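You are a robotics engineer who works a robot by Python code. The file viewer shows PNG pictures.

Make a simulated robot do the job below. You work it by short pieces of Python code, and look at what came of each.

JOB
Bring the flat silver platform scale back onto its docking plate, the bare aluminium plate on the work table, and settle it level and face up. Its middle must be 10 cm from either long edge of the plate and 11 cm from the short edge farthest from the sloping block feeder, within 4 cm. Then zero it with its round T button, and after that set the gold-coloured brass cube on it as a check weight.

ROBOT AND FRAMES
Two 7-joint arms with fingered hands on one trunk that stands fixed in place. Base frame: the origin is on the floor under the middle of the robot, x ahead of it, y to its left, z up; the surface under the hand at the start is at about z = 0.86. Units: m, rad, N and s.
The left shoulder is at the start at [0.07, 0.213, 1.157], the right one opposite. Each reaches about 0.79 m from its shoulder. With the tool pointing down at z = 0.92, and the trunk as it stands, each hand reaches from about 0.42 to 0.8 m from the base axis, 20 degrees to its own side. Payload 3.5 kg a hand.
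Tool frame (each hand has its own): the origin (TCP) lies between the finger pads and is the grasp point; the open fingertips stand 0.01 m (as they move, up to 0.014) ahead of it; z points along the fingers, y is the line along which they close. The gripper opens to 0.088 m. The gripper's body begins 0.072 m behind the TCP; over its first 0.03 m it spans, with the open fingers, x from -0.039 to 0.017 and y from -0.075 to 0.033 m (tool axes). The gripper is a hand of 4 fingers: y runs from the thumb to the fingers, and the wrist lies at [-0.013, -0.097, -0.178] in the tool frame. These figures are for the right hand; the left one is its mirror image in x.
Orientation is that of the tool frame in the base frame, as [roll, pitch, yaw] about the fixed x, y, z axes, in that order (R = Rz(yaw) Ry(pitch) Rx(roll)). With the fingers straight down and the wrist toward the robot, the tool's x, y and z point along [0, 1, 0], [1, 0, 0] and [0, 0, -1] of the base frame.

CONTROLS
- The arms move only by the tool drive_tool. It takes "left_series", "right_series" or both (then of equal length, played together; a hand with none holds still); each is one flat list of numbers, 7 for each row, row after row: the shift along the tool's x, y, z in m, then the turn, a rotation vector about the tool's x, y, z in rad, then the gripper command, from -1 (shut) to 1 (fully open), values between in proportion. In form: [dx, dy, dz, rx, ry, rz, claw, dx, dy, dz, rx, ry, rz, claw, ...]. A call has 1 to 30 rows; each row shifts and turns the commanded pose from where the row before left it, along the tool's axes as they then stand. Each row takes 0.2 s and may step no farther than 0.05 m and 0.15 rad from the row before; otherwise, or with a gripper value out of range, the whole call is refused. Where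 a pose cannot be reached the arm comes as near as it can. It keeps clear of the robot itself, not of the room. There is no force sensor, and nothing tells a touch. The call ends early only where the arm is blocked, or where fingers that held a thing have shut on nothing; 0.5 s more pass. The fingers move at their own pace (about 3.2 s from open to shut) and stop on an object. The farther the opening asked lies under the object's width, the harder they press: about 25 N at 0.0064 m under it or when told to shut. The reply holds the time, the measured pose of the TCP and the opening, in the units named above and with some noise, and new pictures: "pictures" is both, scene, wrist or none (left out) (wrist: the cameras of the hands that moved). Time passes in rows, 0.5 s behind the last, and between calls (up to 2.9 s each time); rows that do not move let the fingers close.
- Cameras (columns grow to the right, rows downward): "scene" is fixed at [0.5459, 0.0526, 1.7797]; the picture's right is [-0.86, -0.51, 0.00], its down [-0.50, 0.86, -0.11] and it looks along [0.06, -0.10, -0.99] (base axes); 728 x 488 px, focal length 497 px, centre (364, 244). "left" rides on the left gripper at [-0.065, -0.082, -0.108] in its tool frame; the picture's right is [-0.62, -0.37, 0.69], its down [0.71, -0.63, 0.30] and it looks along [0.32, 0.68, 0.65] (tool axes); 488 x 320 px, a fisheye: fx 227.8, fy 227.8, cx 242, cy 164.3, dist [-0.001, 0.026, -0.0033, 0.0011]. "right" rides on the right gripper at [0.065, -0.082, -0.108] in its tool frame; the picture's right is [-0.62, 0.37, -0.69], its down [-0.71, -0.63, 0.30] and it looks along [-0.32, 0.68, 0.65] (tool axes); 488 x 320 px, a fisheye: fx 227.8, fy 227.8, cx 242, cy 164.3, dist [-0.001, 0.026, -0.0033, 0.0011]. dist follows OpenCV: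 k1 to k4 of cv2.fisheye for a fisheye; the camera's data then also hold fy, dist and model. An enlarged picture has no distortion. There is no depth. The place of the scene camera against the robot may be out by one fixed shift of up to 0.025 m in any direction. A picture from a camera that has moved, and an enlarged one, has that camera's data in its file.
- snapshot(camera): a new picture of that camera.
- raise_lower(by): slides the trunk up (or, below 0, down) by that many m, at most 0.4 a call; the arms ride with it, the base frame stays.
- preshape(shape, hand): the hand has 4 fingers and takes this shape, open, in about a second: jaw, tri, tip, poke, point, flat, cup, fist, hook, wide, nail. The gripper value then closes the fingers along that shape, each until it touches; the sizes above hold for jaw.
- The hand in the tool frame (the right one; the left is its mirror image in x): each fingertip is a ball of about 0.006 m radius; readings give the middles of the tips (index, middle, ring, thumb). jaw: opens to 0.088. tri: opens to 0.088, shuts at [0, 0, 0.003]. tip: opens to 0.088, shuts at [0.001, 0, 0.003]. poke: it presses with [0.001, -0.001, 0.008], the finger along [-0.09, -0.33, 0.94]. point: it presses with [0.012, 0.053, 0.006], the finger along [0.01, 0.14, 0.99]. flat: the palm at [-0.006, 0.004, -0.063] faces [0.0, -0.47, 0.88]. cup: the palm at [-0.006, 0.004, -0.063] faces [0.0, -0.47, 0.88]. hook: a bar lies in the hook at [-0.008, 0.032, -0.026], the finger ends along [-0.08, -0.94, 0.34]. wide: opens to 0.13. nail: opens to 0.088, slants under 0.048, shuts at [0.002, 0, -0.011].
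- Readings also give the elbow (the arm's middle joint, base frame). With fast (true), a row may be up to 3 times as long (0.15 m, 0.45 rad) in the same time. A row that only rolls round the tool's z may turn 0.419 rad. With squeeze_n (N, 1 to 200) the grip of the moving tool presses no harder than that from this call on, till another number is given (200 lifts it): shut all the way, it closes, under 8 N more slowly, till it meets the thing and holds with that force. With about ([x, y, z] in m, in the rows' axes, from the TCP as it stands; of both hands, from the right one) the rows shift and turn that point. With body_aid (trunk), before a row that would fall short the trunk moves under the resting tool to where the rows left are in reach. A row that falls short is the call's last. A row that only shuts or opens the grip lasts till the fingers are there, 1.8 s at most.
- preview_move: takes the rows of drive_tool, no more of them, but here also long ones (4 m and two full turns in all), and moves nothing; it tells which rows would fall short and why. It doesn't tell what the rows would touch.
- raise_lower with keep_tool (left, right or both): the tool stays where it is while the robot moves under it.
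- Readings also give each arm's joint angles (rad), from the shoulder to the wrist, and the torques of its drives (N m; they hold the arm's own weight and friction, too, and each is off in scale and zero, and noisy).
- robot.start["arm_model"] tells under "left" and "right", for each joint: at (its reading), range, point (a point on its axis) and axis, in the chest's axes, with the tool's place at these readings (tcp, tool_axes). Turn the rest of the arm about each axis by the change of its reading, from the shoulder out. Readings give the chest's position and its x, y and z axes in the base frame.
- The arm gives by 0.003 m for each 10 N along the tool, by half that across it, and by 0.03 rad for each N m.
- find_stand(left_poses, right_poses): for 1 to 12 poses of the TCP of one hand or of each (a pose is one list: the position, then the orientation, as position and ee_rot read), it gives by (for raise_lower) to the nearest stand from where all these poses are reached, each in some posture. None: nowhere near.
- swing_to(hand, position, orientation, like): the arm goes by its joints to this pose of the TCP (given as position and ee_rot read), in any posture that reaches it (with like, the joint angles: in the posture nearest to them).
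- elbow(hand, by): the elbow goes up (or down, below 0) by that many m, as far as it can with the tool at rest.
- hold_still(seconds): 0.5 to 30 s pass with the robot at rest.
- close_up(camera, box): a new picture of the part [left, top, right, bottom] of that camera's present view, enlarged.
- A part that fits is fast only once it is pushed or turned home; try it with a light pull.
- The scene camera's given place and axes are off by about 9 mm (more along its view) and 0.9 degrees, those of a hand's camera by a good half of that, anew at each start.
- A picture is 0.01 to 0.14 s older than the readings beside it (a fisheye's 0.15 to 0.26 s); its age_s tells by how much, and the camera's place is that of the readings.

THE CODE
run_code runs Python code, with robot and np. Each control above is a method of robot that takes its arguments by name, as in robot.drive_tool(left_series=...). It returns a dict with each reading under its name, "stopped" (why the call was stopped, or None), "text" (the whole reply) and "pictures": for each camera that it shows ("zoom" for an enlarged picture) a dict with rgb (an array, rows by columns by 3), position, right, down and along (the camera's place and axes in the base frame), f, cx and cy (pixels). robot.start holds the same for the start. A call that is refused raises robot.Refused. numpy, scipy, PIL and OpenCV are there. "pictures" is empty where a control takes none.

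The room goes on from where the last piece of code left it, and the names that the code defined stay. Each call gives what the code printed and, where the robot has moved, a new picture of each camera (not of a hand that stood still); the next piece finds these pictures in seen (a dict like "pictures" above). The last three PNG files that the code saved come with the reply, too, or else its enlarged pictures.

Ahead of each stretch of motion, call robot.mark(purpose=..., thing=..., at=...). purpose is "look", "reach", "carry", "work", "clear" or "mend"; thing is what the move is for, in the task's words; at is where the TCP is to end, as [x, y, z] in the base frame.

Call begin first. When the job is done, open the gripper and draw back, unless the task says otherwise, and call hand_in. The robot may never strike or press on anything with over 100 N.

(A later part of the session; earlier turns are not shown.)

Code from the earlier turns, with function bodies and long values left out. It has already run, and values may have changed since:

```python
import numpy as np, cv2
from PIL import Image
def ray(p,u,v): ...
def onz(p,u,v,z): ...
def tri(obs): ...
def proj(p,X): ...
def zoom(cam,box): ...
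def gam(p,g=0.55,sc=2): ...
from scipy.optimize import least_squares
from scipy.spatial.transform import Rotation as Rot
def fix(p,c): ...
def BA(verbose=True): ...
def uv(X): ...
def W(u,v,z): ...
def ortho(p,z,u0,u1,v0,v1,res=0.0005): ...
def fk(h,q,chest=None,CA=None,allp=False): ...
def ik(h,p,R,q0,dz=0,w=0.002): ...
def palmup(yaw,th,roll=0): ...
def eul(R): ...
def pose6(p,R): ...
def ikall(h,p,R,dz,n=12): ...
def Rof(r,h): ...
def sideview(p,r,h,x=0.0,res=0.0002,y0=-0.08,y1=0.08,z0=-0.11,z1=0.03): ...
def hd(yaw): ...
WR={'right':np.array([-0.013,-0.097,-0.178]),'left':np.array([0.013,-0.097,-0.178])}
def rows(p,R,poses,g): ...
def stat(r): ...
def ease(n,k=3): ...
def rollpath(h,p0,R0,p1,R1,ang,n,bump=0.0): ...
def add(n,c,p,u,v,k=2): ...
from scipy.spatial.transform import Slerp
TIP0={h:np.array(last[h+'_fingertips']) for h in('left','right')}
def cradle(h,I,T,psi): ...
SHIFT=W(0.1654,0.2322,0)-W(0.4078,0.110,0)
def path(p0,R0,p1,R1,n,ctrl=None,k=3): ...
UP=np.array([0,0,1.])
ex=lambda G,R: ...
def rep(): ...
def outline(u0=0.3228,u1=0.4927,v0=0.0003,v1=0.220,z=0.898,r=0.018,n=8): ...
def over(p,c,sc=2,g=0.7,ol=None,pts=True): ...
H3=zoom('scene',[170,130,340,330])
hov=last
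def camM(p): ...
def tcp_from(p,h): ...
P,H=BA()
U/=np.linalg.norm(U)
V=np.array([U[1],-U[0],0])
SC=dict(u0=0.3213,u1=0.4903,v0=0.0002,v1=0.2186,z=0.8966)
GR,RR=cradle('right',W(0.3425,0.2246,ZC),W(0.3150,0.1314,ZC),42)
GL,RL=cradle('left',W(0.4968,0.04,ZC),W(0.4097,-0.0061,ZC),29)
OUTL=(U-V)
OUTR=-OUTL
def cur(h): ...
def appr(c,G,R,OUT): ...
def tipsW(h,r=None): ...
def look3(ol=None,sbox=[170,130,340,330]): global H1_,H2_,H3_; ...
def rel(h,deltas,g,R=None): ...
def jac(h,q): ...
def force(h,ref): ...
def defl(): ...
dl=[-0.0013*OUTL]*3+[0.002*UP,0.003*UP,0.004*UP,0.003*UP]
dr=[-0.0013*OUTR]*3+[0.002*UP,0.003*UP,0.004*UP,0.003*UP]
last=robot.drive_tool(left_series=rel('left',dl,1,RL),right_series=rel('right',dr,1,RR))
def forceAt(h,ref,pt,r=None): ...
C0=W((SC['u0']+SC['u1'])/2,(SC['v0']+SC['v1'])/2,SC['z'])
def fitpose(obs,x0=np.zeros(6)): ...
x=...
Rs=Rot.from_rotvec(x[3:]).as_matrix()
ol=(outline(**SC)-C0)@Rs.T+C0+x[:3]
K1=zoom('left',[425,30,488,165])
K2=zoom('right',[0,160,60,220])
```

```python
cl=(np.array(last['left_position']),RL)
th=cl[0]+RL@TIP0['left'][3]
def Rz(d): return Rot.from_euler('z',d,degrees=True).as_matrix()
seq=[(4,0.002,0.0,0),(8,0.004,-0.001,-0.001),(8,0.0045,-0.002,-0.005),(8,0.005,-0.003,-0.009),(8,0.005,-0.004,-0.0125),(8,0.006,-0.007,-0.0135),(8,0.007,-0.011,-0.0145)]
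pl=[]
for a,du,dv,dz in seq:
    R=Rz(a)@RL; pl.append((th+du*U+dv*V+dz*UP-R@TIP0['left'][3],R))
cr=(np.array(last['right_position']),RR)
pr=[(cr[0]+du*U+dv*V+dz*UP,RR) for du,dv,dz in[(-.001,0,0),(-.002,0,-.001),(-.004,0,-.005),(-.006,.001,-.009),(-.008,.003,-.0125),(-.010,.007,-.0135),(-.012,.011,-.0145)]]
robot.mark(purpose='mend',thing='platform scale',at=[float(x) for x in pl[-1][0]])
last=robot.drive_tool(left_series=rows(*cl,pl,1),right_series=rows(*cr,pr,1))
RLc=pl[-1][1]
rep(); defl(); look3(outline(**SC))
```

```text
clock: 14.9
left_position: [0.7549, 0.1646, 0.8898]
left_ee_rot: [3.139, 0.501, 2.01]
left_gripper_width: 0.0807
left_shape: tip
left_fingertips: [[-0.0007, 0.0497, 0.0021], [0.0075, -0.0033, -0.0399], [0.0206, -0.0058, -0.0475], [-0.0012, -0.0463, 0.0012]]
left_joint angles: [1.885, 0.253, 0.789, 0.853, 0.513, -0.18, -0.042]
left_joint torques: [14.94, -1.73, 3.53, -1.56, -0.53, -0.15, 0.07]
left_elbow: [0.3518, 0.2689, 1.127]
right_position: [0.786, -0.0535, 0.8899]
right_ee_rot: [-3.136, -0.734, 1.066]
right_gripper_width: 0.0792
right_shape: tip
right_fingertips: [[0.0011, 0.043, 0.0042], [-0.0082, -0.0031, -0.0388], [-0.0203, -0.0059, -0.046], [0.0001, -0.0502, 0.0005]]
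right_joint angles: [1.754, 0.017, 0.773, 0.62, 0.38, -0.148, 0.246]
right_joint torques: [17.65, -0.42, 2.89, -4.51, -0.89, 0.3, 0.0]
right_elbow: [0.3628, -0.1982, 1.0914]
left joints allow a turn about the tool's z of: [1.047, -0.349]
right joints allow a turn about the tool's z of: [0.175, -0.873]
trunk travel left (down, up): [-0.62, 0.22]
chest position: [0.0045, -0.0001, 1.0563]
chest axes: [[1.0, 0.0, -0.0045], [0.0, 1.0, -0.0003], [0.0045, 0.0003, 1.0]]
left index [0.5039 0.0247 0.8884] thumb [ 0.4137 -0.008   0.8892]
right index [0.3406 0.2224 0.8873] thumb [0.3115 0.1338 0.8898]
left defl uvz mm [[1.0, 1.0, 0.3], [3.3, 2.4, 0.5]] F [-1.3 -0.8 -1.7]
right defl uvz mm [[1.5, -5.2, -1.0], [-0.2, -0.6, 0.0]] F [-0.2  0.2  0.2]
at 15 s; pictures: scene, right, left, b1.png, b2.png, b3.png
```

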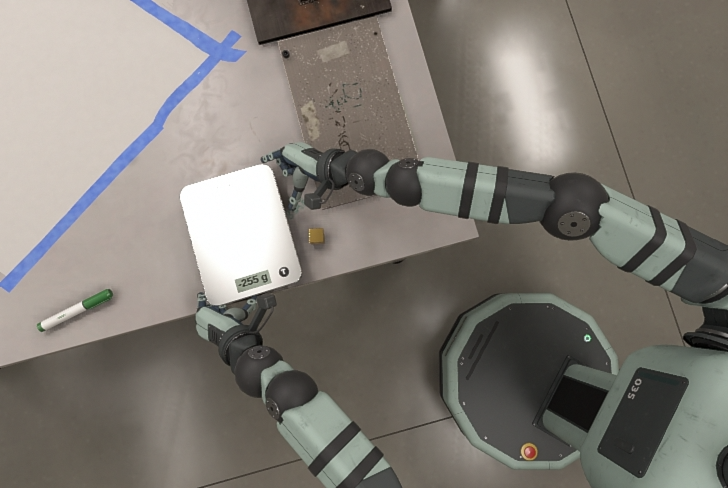

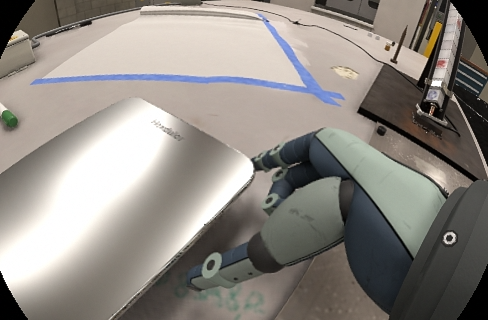

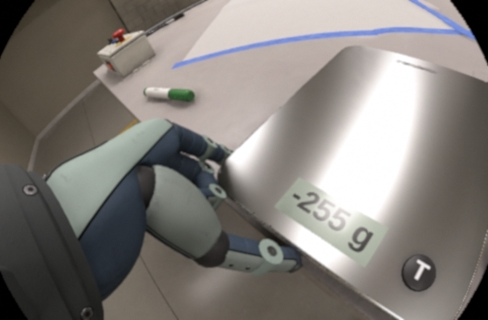

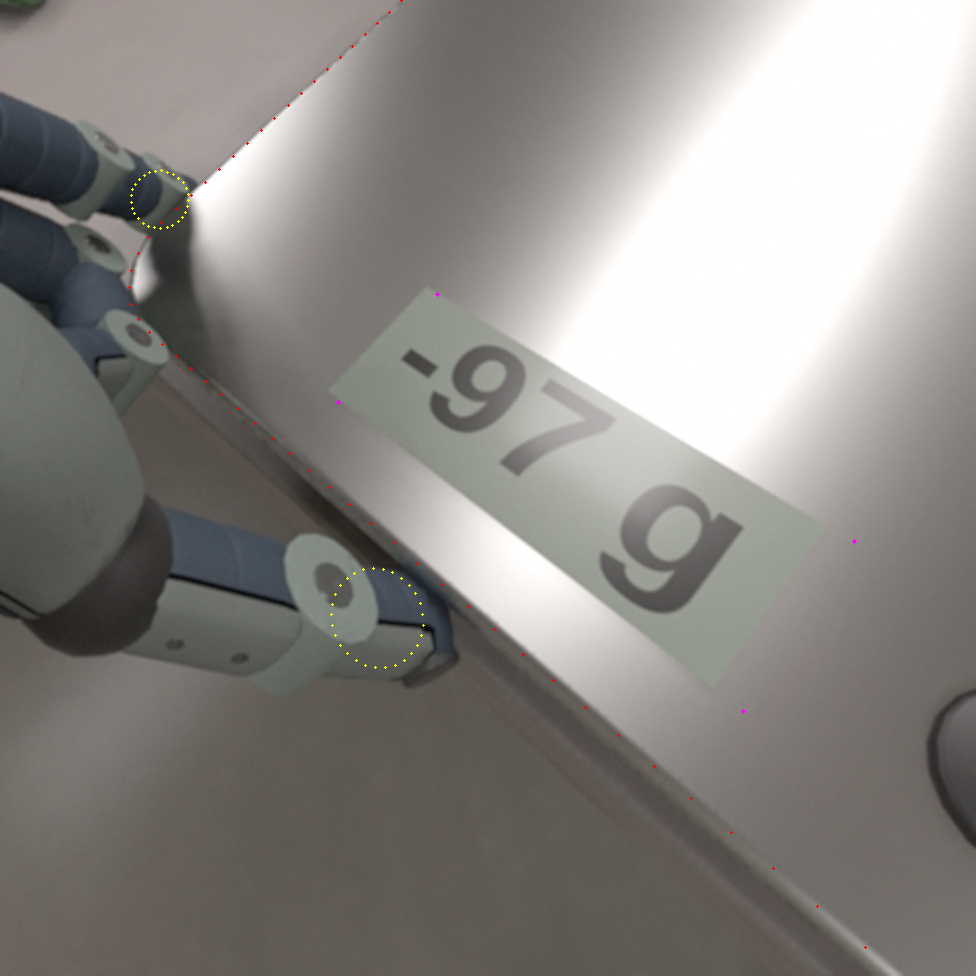

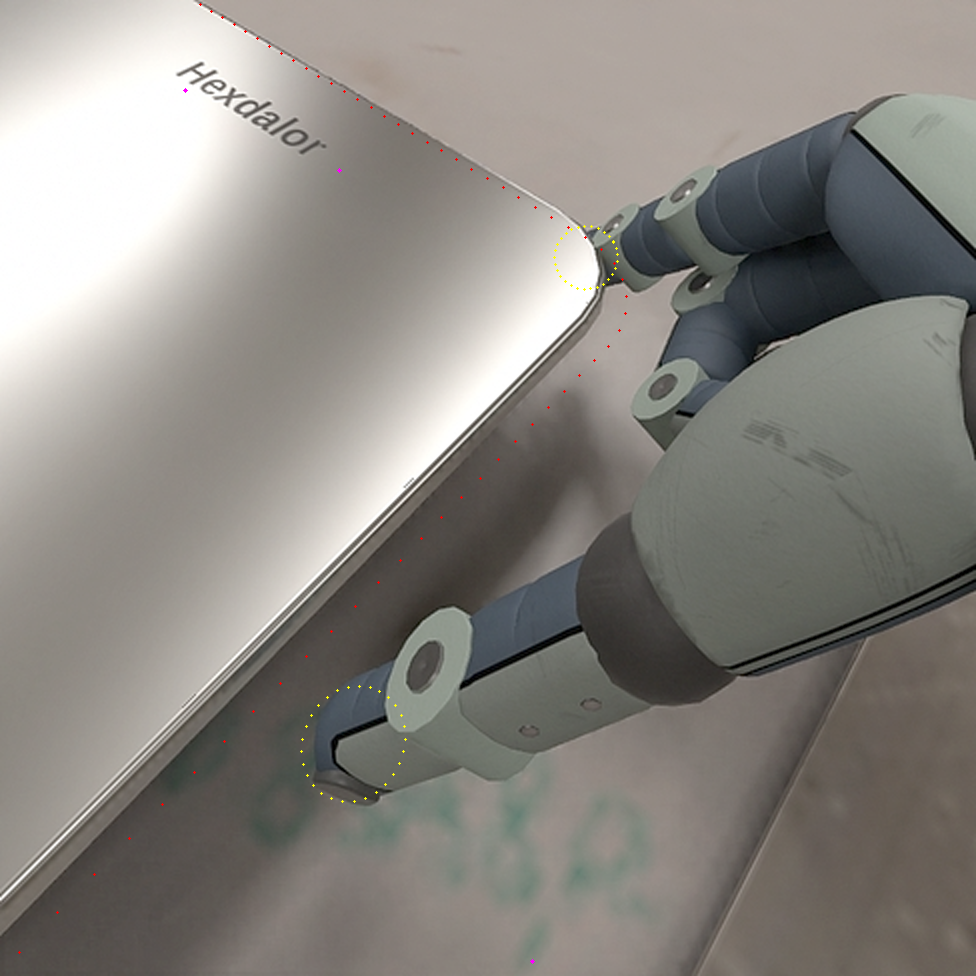

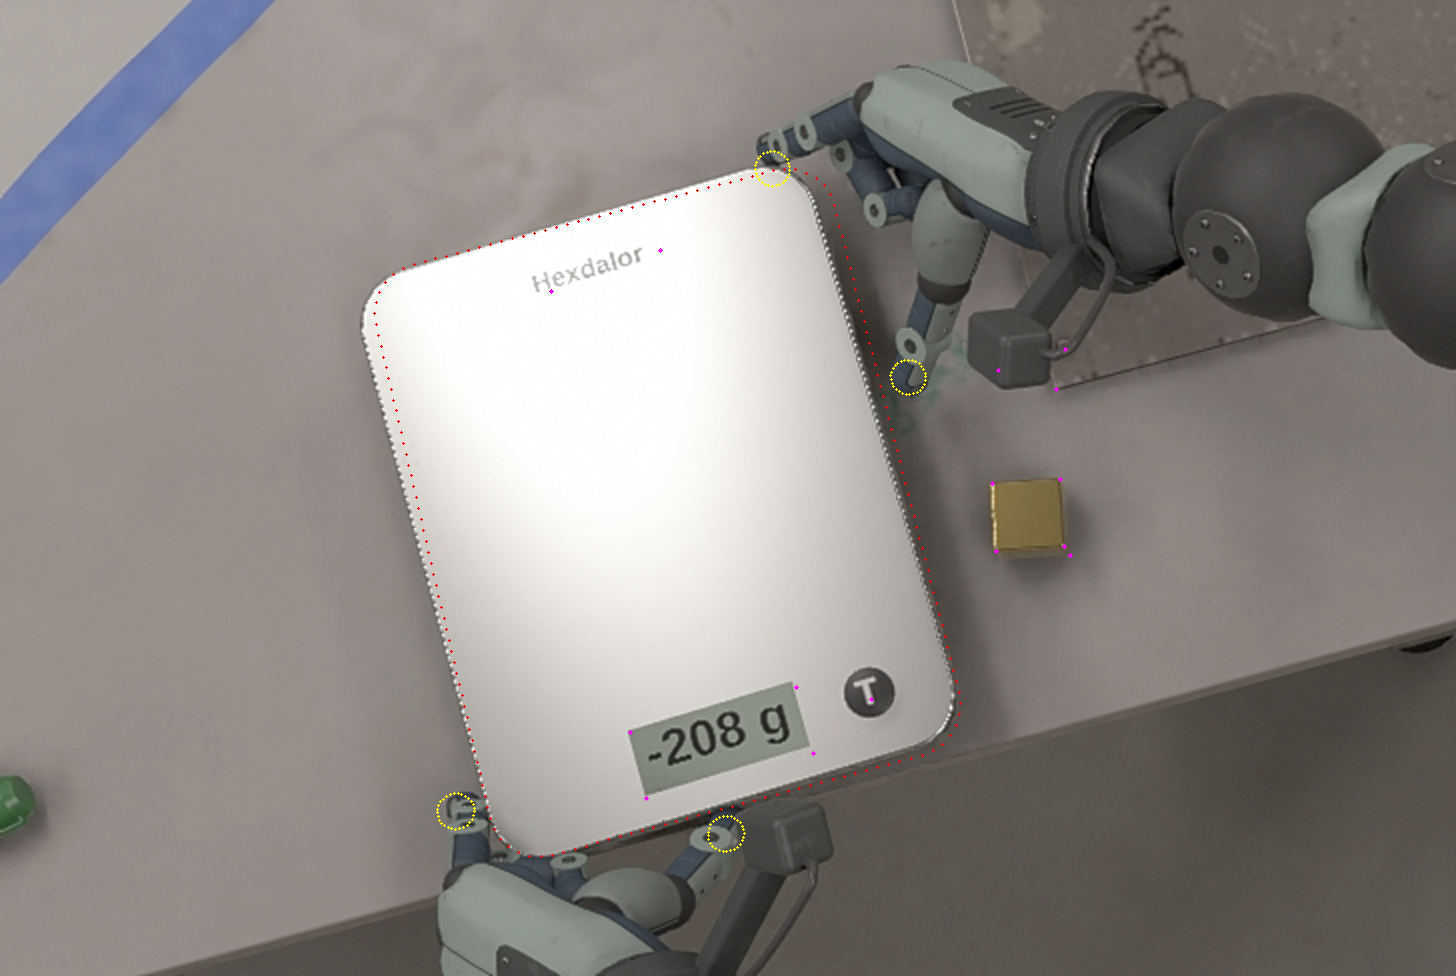

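```python
x=fitpose([('d1','l',H1_,427,287),('d2','l',H1_,825,523),('d3','l',H1_,713,688),('d4','l',H1_,328,392),('T','s',H3_,867,691),('d1','s',H3_,628,731),('d2','s',H3_,792,681),('d4','s',H3_,647,796),('H','s',H3_,536,294),('r','s',H3_,642,250),('H','r',H2_,177,81),('r','r',H2_,326,146)])
r=robot.snapshot(camera='left'); print(r['text'])
K1=zoom('left',[190,110,390,310]); K2=zoom('scene',[185,280,285,335]);K3=zoom('scene',[245,140,335,220])
Image.fromarray(gam(K1,0.7,1.5)).save('b1.png');Image.fromarray(gam(K2,0.7,1.5)).save('b2.png');Image.fromarray(gam(K3,0.7,1.5)).save('b3.png')
```

```text
centre [0.4096 0.1104 0.8957] rot about U,V,Z deg [-1.1943 -0.0674  0.5134] rms 1.9981071483432915
taken
at 18 s; pictures: b1.png, b2.png, b3.png
```

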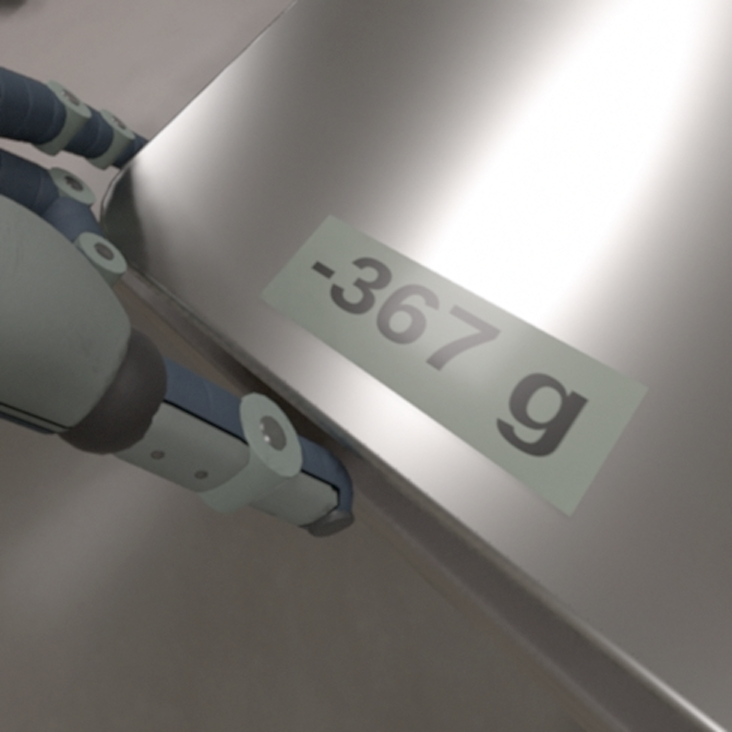

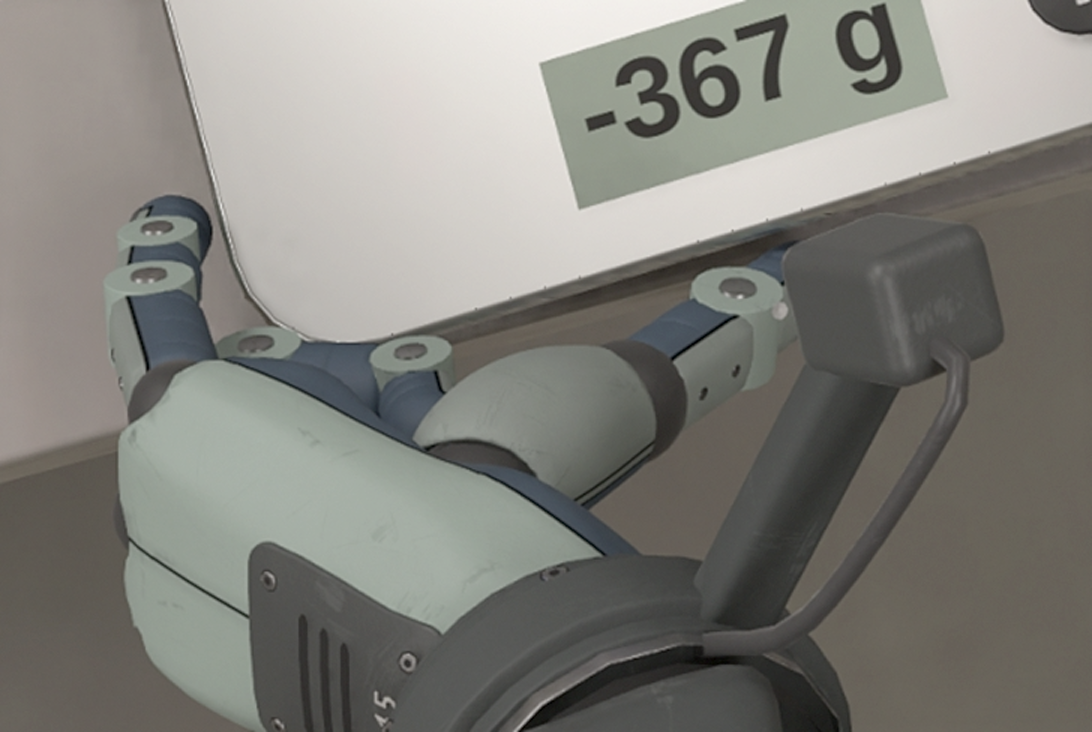

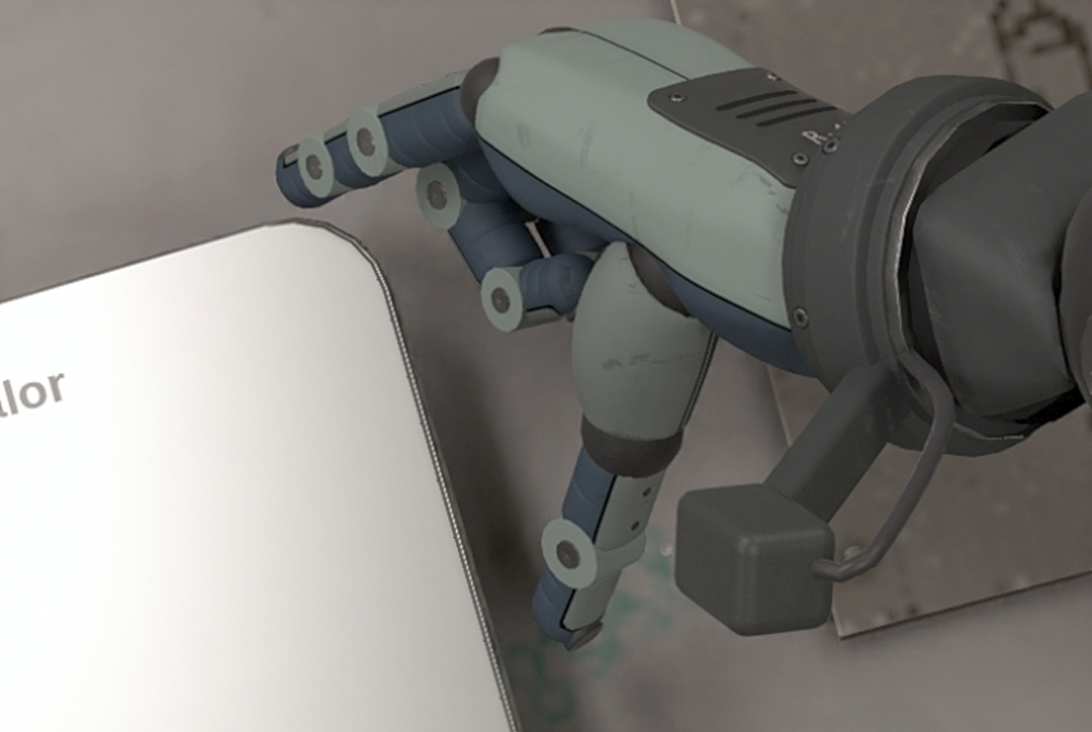

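```python
K=zoom('scene',[170,150,320,320]); im=ortho(fix(K,'s'),SC['z'],0.28,0.54,-0.03,0.25,0.00025)
Image.fromarray(im).save('b1.png')
def fitrect(im,u1,v1,res,thr=175):
    g=cv2.GaussianBlur(cv2.cvtColor(im,cv2.COLOR_RGB2GRAY),(0,0),1.5)
    m=(g>thr).astype(np.uint8); m=cv2.morphologyEx(m,cv2.MORPH_OPEN,np.ones((15,15),np.uint8))
    cs,_=cv2.findContours(m,cv2.RETR_EXTERNAL,cv2.CHAIN_APPROX_NONE); c=max(cs,key=cv2.contourArea)
    (cx,cy),(w,h),a=cv2.minAreaRect(c); return u1-cx*res,v1-cy*res,w*res,h*res,a
for t in(140,150,160): print(fitrect(im,0.54,0.25,0.00025,t))
```

```text
(0.4094313354492188, 0.11102703857421875, 0.2178358612060547, 0.1667397918701172, 88.30284118652344)
(0.40940905761718754, 0.11099897766113281, 0.21751376342773437, 0.16651446533203126, 88.26429748535156)
(0.4094342041015625, 0.111017333984375, 0.21730633544921876, 0.16614155578613282, 88.24659729003906)
at 20 s; pictures: b1.png
```

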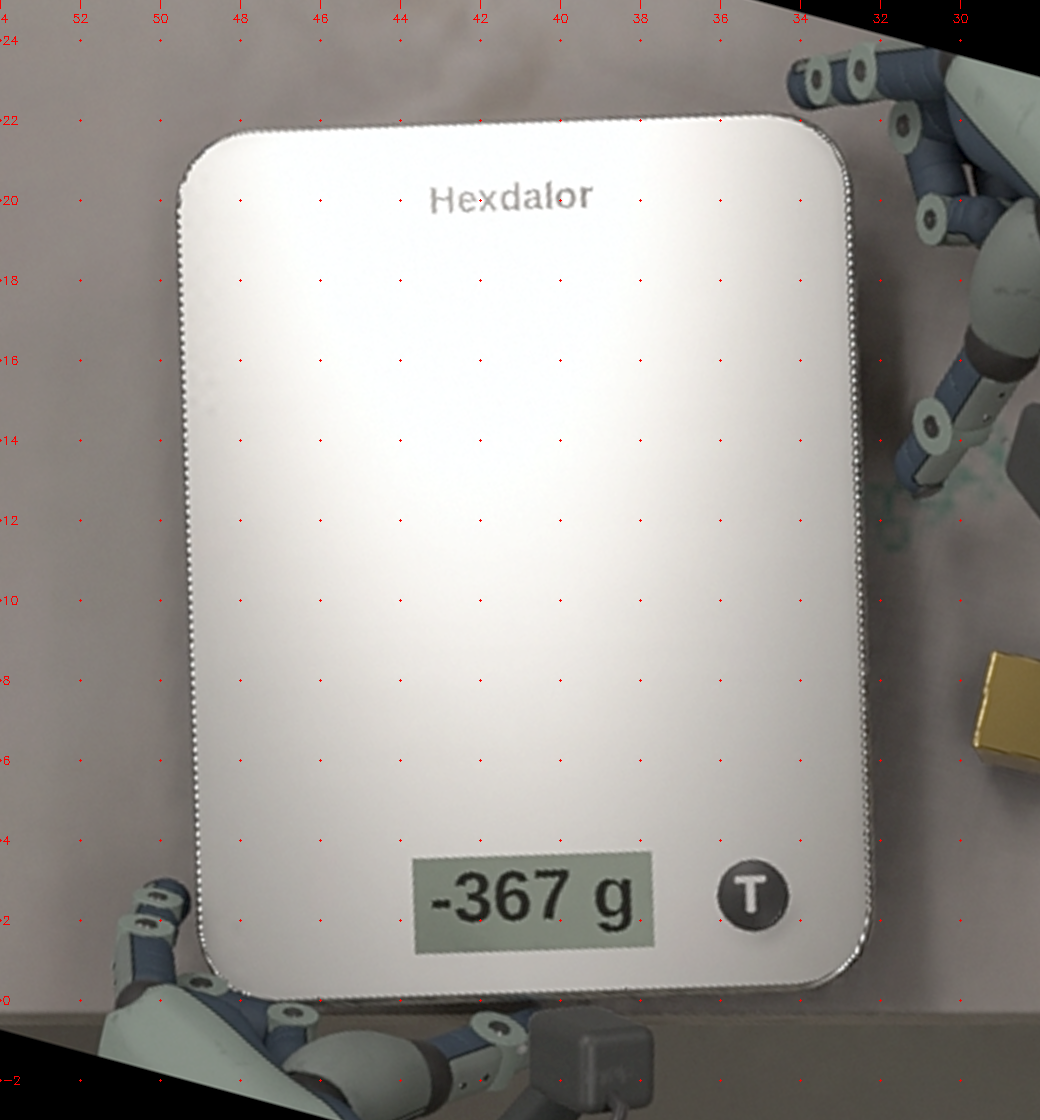

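```python
C1=W(0.4093,0.111,0); Us=Rz(1.7)@U; Vs=Rz(1.7)@V
def Sx(a,b,z): return C1+a*Us+b*Vs+z*UP
ZC=0.888
GR,RR=cradle('right',Sx(-0.062,0.1150,ZC),Sx(-0.0905,0.0255,ZC),45)
GL,RL=cradle('left',Sx(0.0902,-0.0852,ZC),Sx(0.044,-0.1152,ZC),42)
GL=GL-RL@np.array([0,0,0.0014])
OUTL=Us-Vs; OUTR=-OUTL
for h,G,R,sy in(('right',GR,RR,-.213),('left',GL,RL,.213)):
    w=G+R@WR[h]; print(h,G,np.linalg.norm(w-[.071,sy,1.056]).round(4))
def gv(w): return float(np.clip(2*w/0.088-1,-1,1))
def avgcur(h):
    t,R=cur(h); return (t+np.array(last[h+'_position']))/2,Rot.from_matrix([R,Rof(last,h)]).mean().as_matrix()
cl,cr=avgcur('left'),avgcur('right')
n=11
wl=np.concatenate([[0.088],np.linspace(0.088,0.044,10)[1:],[0.044]])
def idx(w): return np.array([0,w/2+0.0045,0.0025])
i0=cl[0]+cl[1]@idx(0.088); i1=GL+0.002*OUTL+RL@idx(0.044)
sl=Slerp([0,1],Rot.from_matrix([cl[1],RL])); pl=[]
for k,(t,w) in enumerate(zip(np.linspace(0,1,n+1)[1:],wl)):
    R=sl(t).as_matrix(); ip=i0+(i1-i0)*t+(0.005*Us-0.008*Vs)*np.sin(np.pi*t)**0.7
    p=ip-R@idx(w); pl.append((p,R)); th=p+R@np.array([0,-w/2-0.006,0.002])
    print(k,'index gap',round((ip-C1)@Us-0.0905,4),'thumb gap',round(-(th-C1)@Vs-0.1157,4))
pr=path(*cr,GR+0.002*OUTR,RR,n,[GR+0.004*OUTR+0.003*Vs],k=2)
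rl=rows(*cl,pl,[gv(w) for w in wl]); rr=rows(*cr,pr,[1]*6+[gv(0.084)]*5)
pv=robot.preview_move(left_series=rl,right_series=rr); print(pv['text'])
```

```text
right [ 0.7947 -0.0483  0.8888] 0.5863
left [0.7682 0.176  0.8903] 0.5774
0 index gap 0.0064 thumb gap 0.0095
1 index gap 0.0073 thumb gap 0.0115
2 index gap 0.0079 thumb gap 0.0127
3 index gap 0.0083 thumb gap 0.0134
4 index gap 0.0083 thumb gap 0.0134
5 index gap 0.008 thumb gap 0.0127
6 index gap 0.0075 thumb gap 0.0115
7 index gap 0.0066 thumb gap 0.0096
8 index gap 0.0055 thumb gap 0.0071
9 index gap 0.0041 thumb gap 0.0039
10 index gap 0.0017 thumb gap 0.0018
every row is in reach
left fingertips at the last pose, as now bent (base frame): [[0.817, 0.189, 0.888], [0.759, 0.208, 0.915], [0.752, 0.222, 0.91], [0.721, 0.165, 0.889]]
right fingertips at the last pose, as now bent (base frame): [[0.841, -0.071, 0.888], [0.778, -0.08, 0.911], [0.77, -0.091, 0.907], [0.751, -0.029, 0.888]]
at 22 s; pictures: scene, right
```

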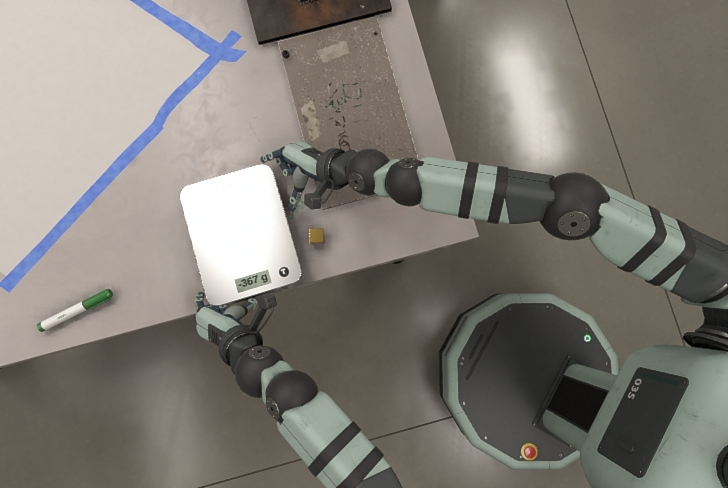

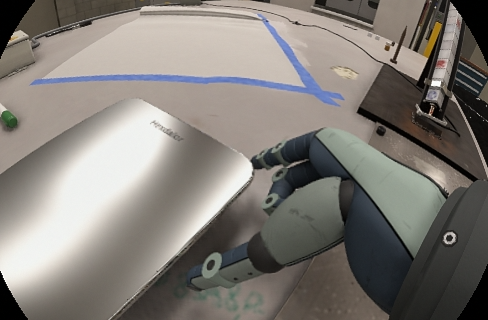

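```python
robot.mark(purpose='mend',thing='platform scale',at=[float(x) for x in GL])
last=robot.drive_tool(left_series=rl,right_series=rr,squeeze_n=5)
def rep():
    print(last['text'])
    for h in('left','right'):
        t=np.array(last[h+'_fingertips'])@Rof(last,h).T+last[h+'_position']-C1
        print(h,'index',np.array([t[0]@Us,t[0]@Vs,t[0][2]]),'thumb',np.array([t[3]@Us,t[3]@Vs,t[3][2]]))
rep()
OL=(outline(**SC)-C0)@Rz(1.7).T+C1+SC['z']*UP
hov2=last; TIP1={h:np.array(last[h+'_fingertips']) for h in('left','right')}
look3(OL); Image.fromarray(ortho(fix(H3_,'s'),SC['z']-0.006,0.28,0.54,-0.03,0.25,0.00025)).save('b3.png')
```

```text
clock: 26.1
left_position: [0.7701, 0.1783, 0.8895]
left_ee_rot: [3.133, 0.735, 1.809]
left_gripper_width: 0.0444
left_shape: tip
left_fingertips: [[0.0002, 0.0281, 0.003], [0.0075, -0.0033, -0.0399], [0.0209, -0.0062, -0.0455], [-0.0001, -0.0295, 0.0037]]
left_joint angles: [1.73, 0.363, 0.869, 0.672, 0.178, -0.426, -0.154]
left_joint torques: [17.75, -1.01, 3.84, -1.76, -0.95, 0.38, 0.02]
left_elbow: [0.3516, 0.2976, 1.0851]
right_position: [0.7947, -0.0496, 0.8893]
right_ee_rot: [3.136, -0.779, 1.13]
right_gripper_width: 0.0842
right_shape: tip
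right_fingertips: [[0.0, 0.0479, 0.0024], [-0.0082, -0.0031, -0.0388], [-0.0203, -0.0059, -0.046], [-0.0004, -0.0478, 0.0024]]
right_joint angles: [1.689, 0.002, 0.77, 0.494, 0.284, -0.229, 0.213]
right_joint torques: [18.15, 0.21, 2.12, -3.94, -0.83, 0.47, 0.1]
right_elbow: [0.3663, -0.1903, 1.0719]
left joints allow a turn about the tool's z of: [0.349, -0.524]
right joints allow a turn about the tool's z of: [0.175, -0.524]
trunk travel left (down, up): [-0.62, 0.22]
chest position: [0.0047, 0.0002, 1.0562]
chest axes: [[1.0, 0.0, -0.0048], [0.0, 1.0, -0.0006], [0.0048, 0.0006, 1.0]]
left index [ 0.0945 -0.0848  0.8873] thumb [ 0.0458 -0.1154  0.8866]
right index [-0.0613  0.1174  0.8878] thumb [-0.0906  0.0263  0.8871]
at 26 s; pictures: scene, right, left, b1.png, b2.png, b3.png
```

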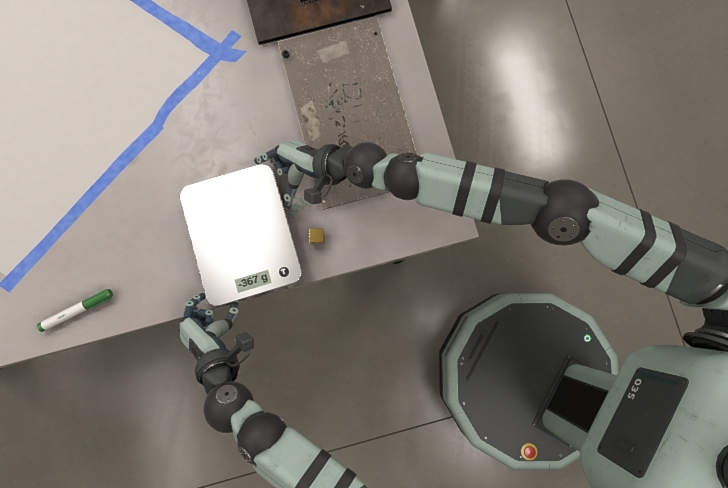

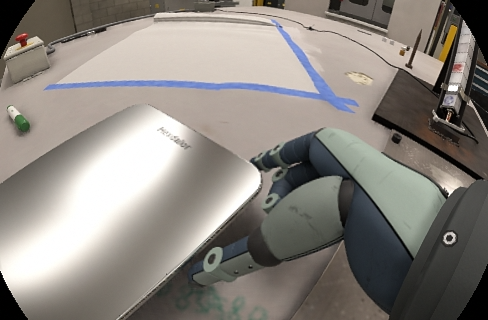

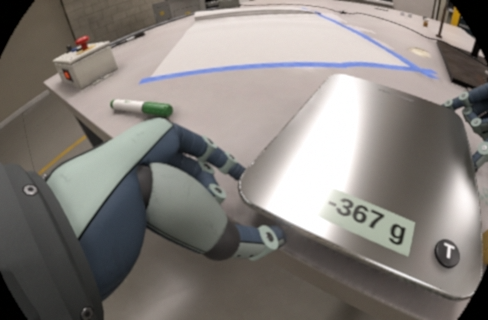

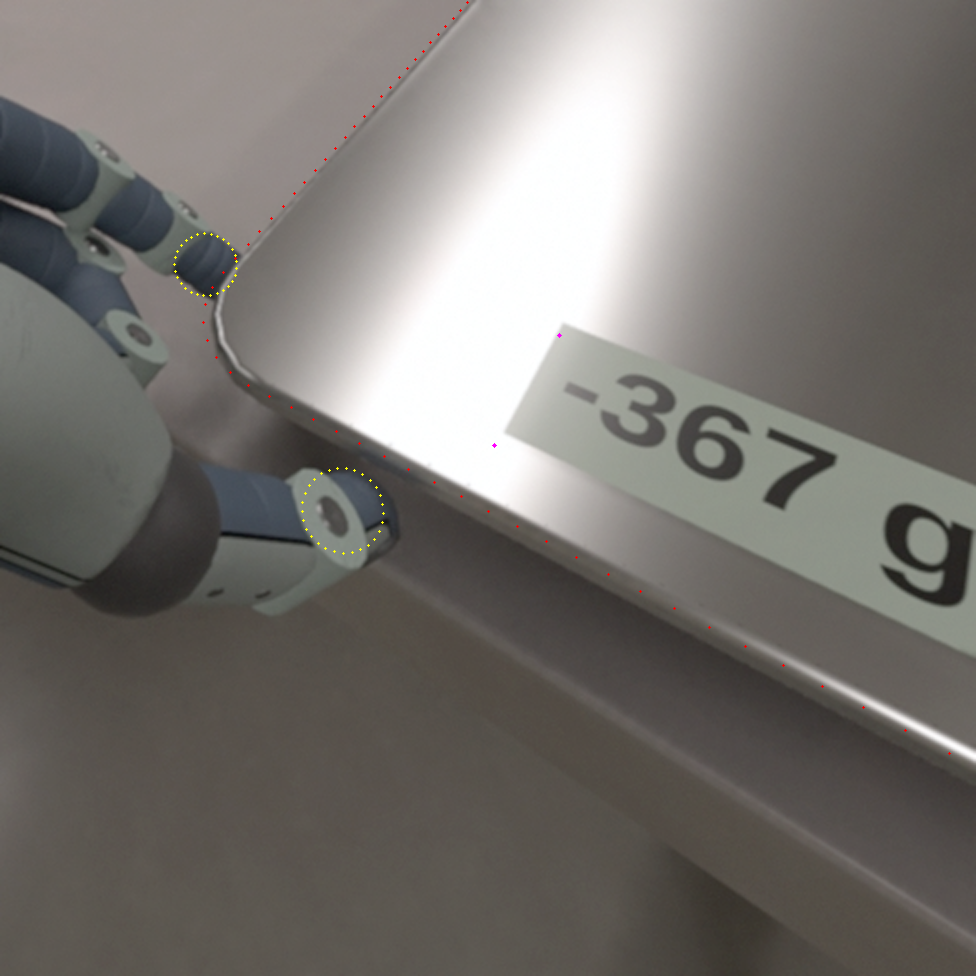

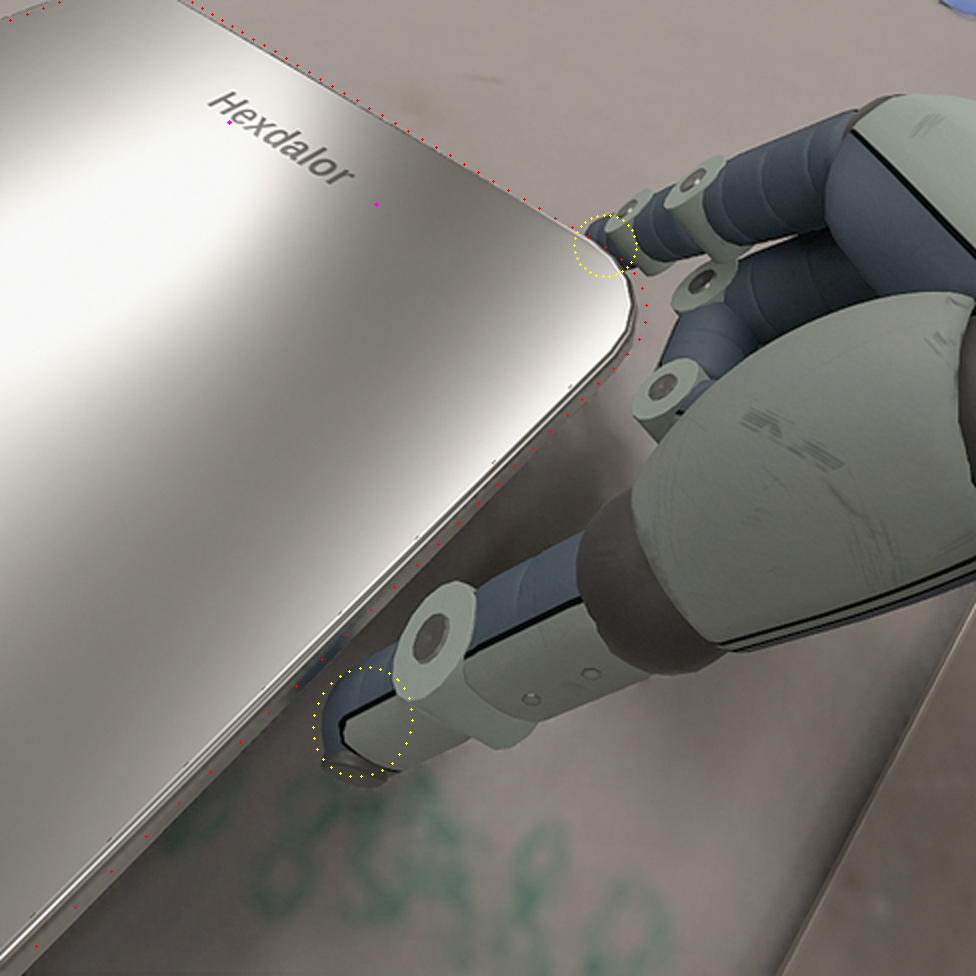

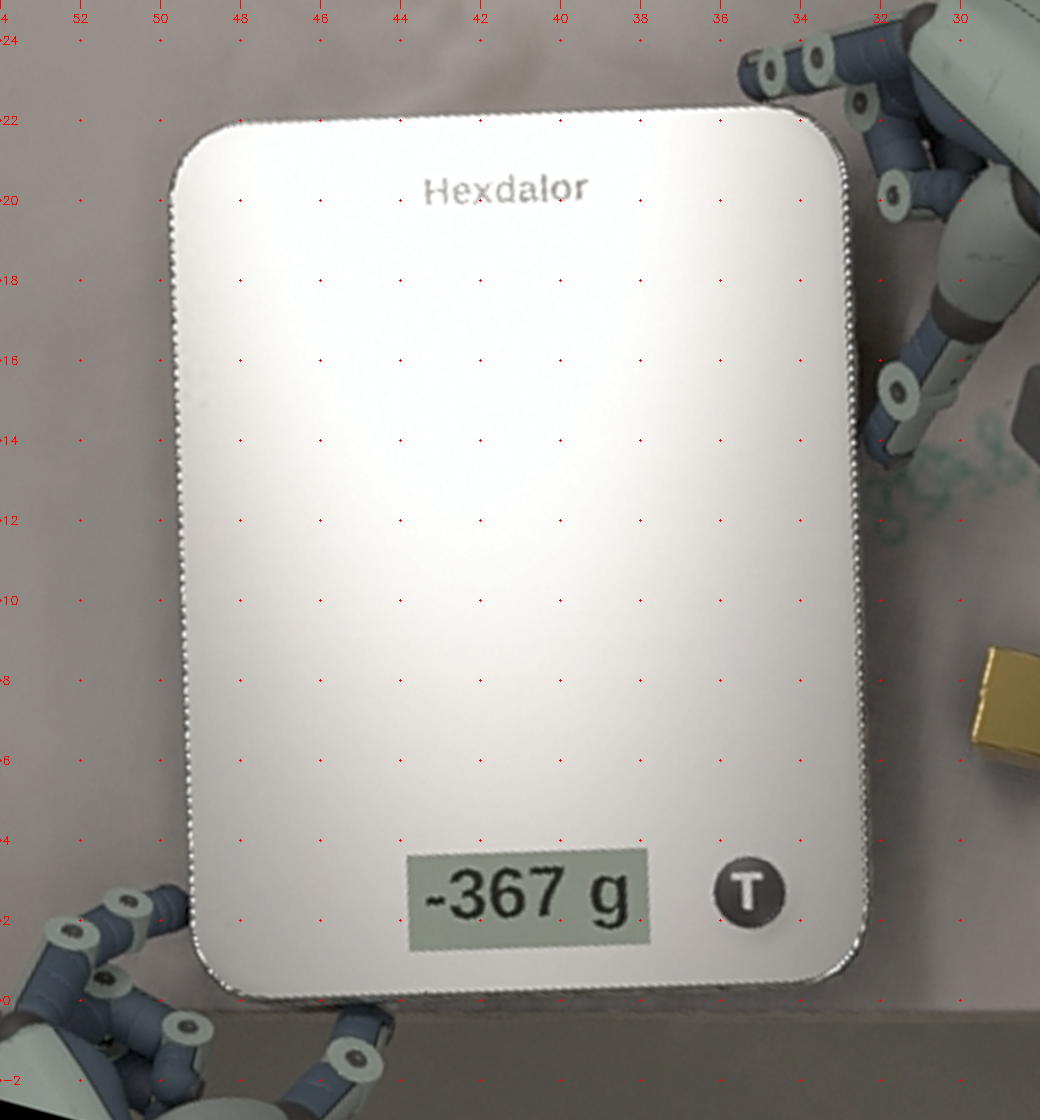

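```python
def defl():
    for h in('left','right'):
        d=(np.array(last[h+'_fingertips'])-TIP1[h])[[0,3]]@Rof(last,h).T
        print(h,'defl abz mm',(np.stack([d@Us,d@Vs,d[:,2]],1)*1000).round(1).tolist(),'F uvz',forceAt(h,hov2,np.zeros(3))[0])
robot.mark(purpose='mend',thing='platform scale',at=[float(x) for x in GL-0.005*OUTL])
w=np.array([.3,.25,.25,.2])
last=robot.drive_tool(left_series=rel('left',[(-0.0075*Us+0.0065*Vs)*k for k in w],gv(0.044),RL),right_series=rel('right',[(0.006*Us-0.007*Vs)*k for k in w],gv(0.084),RR),squeeze_n=5)
rep(); defl(); look3(OL); Image.fromarray(ortho(fix(H3_,'s'),SC['z']-0.006,0.28,0.54,-0.03,0.25,0.00025)).save('b3.png')
```

```text
clock: 27.4
left_position: [0.7689, 0.1701, 0.8885]
left_ee_rot: [3.133, 0.734, 1.812]
left_gripper_width: 0.0447
left_shape: tip
left_fingertips: [[0.0002, 0.0281, 0.003], [0.0075, -0.0033, -0.0399], [0.0209, -0.0062, -0.0455], [0.0009, -0.029, 0.0023]]
left_joint angles: [1.74, 0.358, 0.871, 0.7, 0.187, -0.398, -0.145]
left_joint torques: [18.47, -2.04, 5.13, -1.1, -1.65, 0.12, 0.1]
left_elbow: [0.3535, 0.2952, 1.0862]
right_position: [0.7943, -0.0429, 0.8899]
right_ee_rot: [3.136, -0.78, 1.129]
right_gripper_width: 0.0861
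right_shape: tip
right_fingertips: [[0.0001, 0.0491, 0.0021], [-0.0082, -0.0031, -0.0388], [-0.0203, -0.0059, -0.046], [-0.0009, -0.0497, 0.0017]]
right_joint angles: [1.691, -0.014, 0.77, 0.49, 0.295, -0.222, 0.22]
right_joint torques: [17.98, -2.36, 3.18, -3.44, -1.48, 0.08, 0.08]
right_elbow: [0.3649, -0.1895, 1.0702]
left joints allow a turn about the tool's z of: [0.349, -0.524]
right joints allow a turn about the tool's z of: [0.0, -0.524]
trunk travel left (down, up): [-0.62, 0.22]
chest position: [0.0049, 0.0012, 1.0559]
chest axes: [[1.0, 0.0, -0.0052], [0.0, 1.0, -0.0006], [0.0052, 0.0006, 1.0]]
left index [ 0.0878 -0.0801  0.8863] thumb [ 0.0403 -0.1117  0.886 ]
right index [-0.0565  0.1138  0.8887] thumb [-0.0874  0.0199  0.8879]
left defl abz mm [[0.0, 0.0, 0.0], [1.3, -1.1, 0.4]] F uvz [-1.99  1.47  1.77]
right defl abz mm [[0.2, 1.2, 0.3], [-1.4, -1.6, 0.1]] F uvz [ 1.53 -2.69  0.48]
at 27 s; pictures: scene, right, left, b1.png, b2.png, b3.png
```

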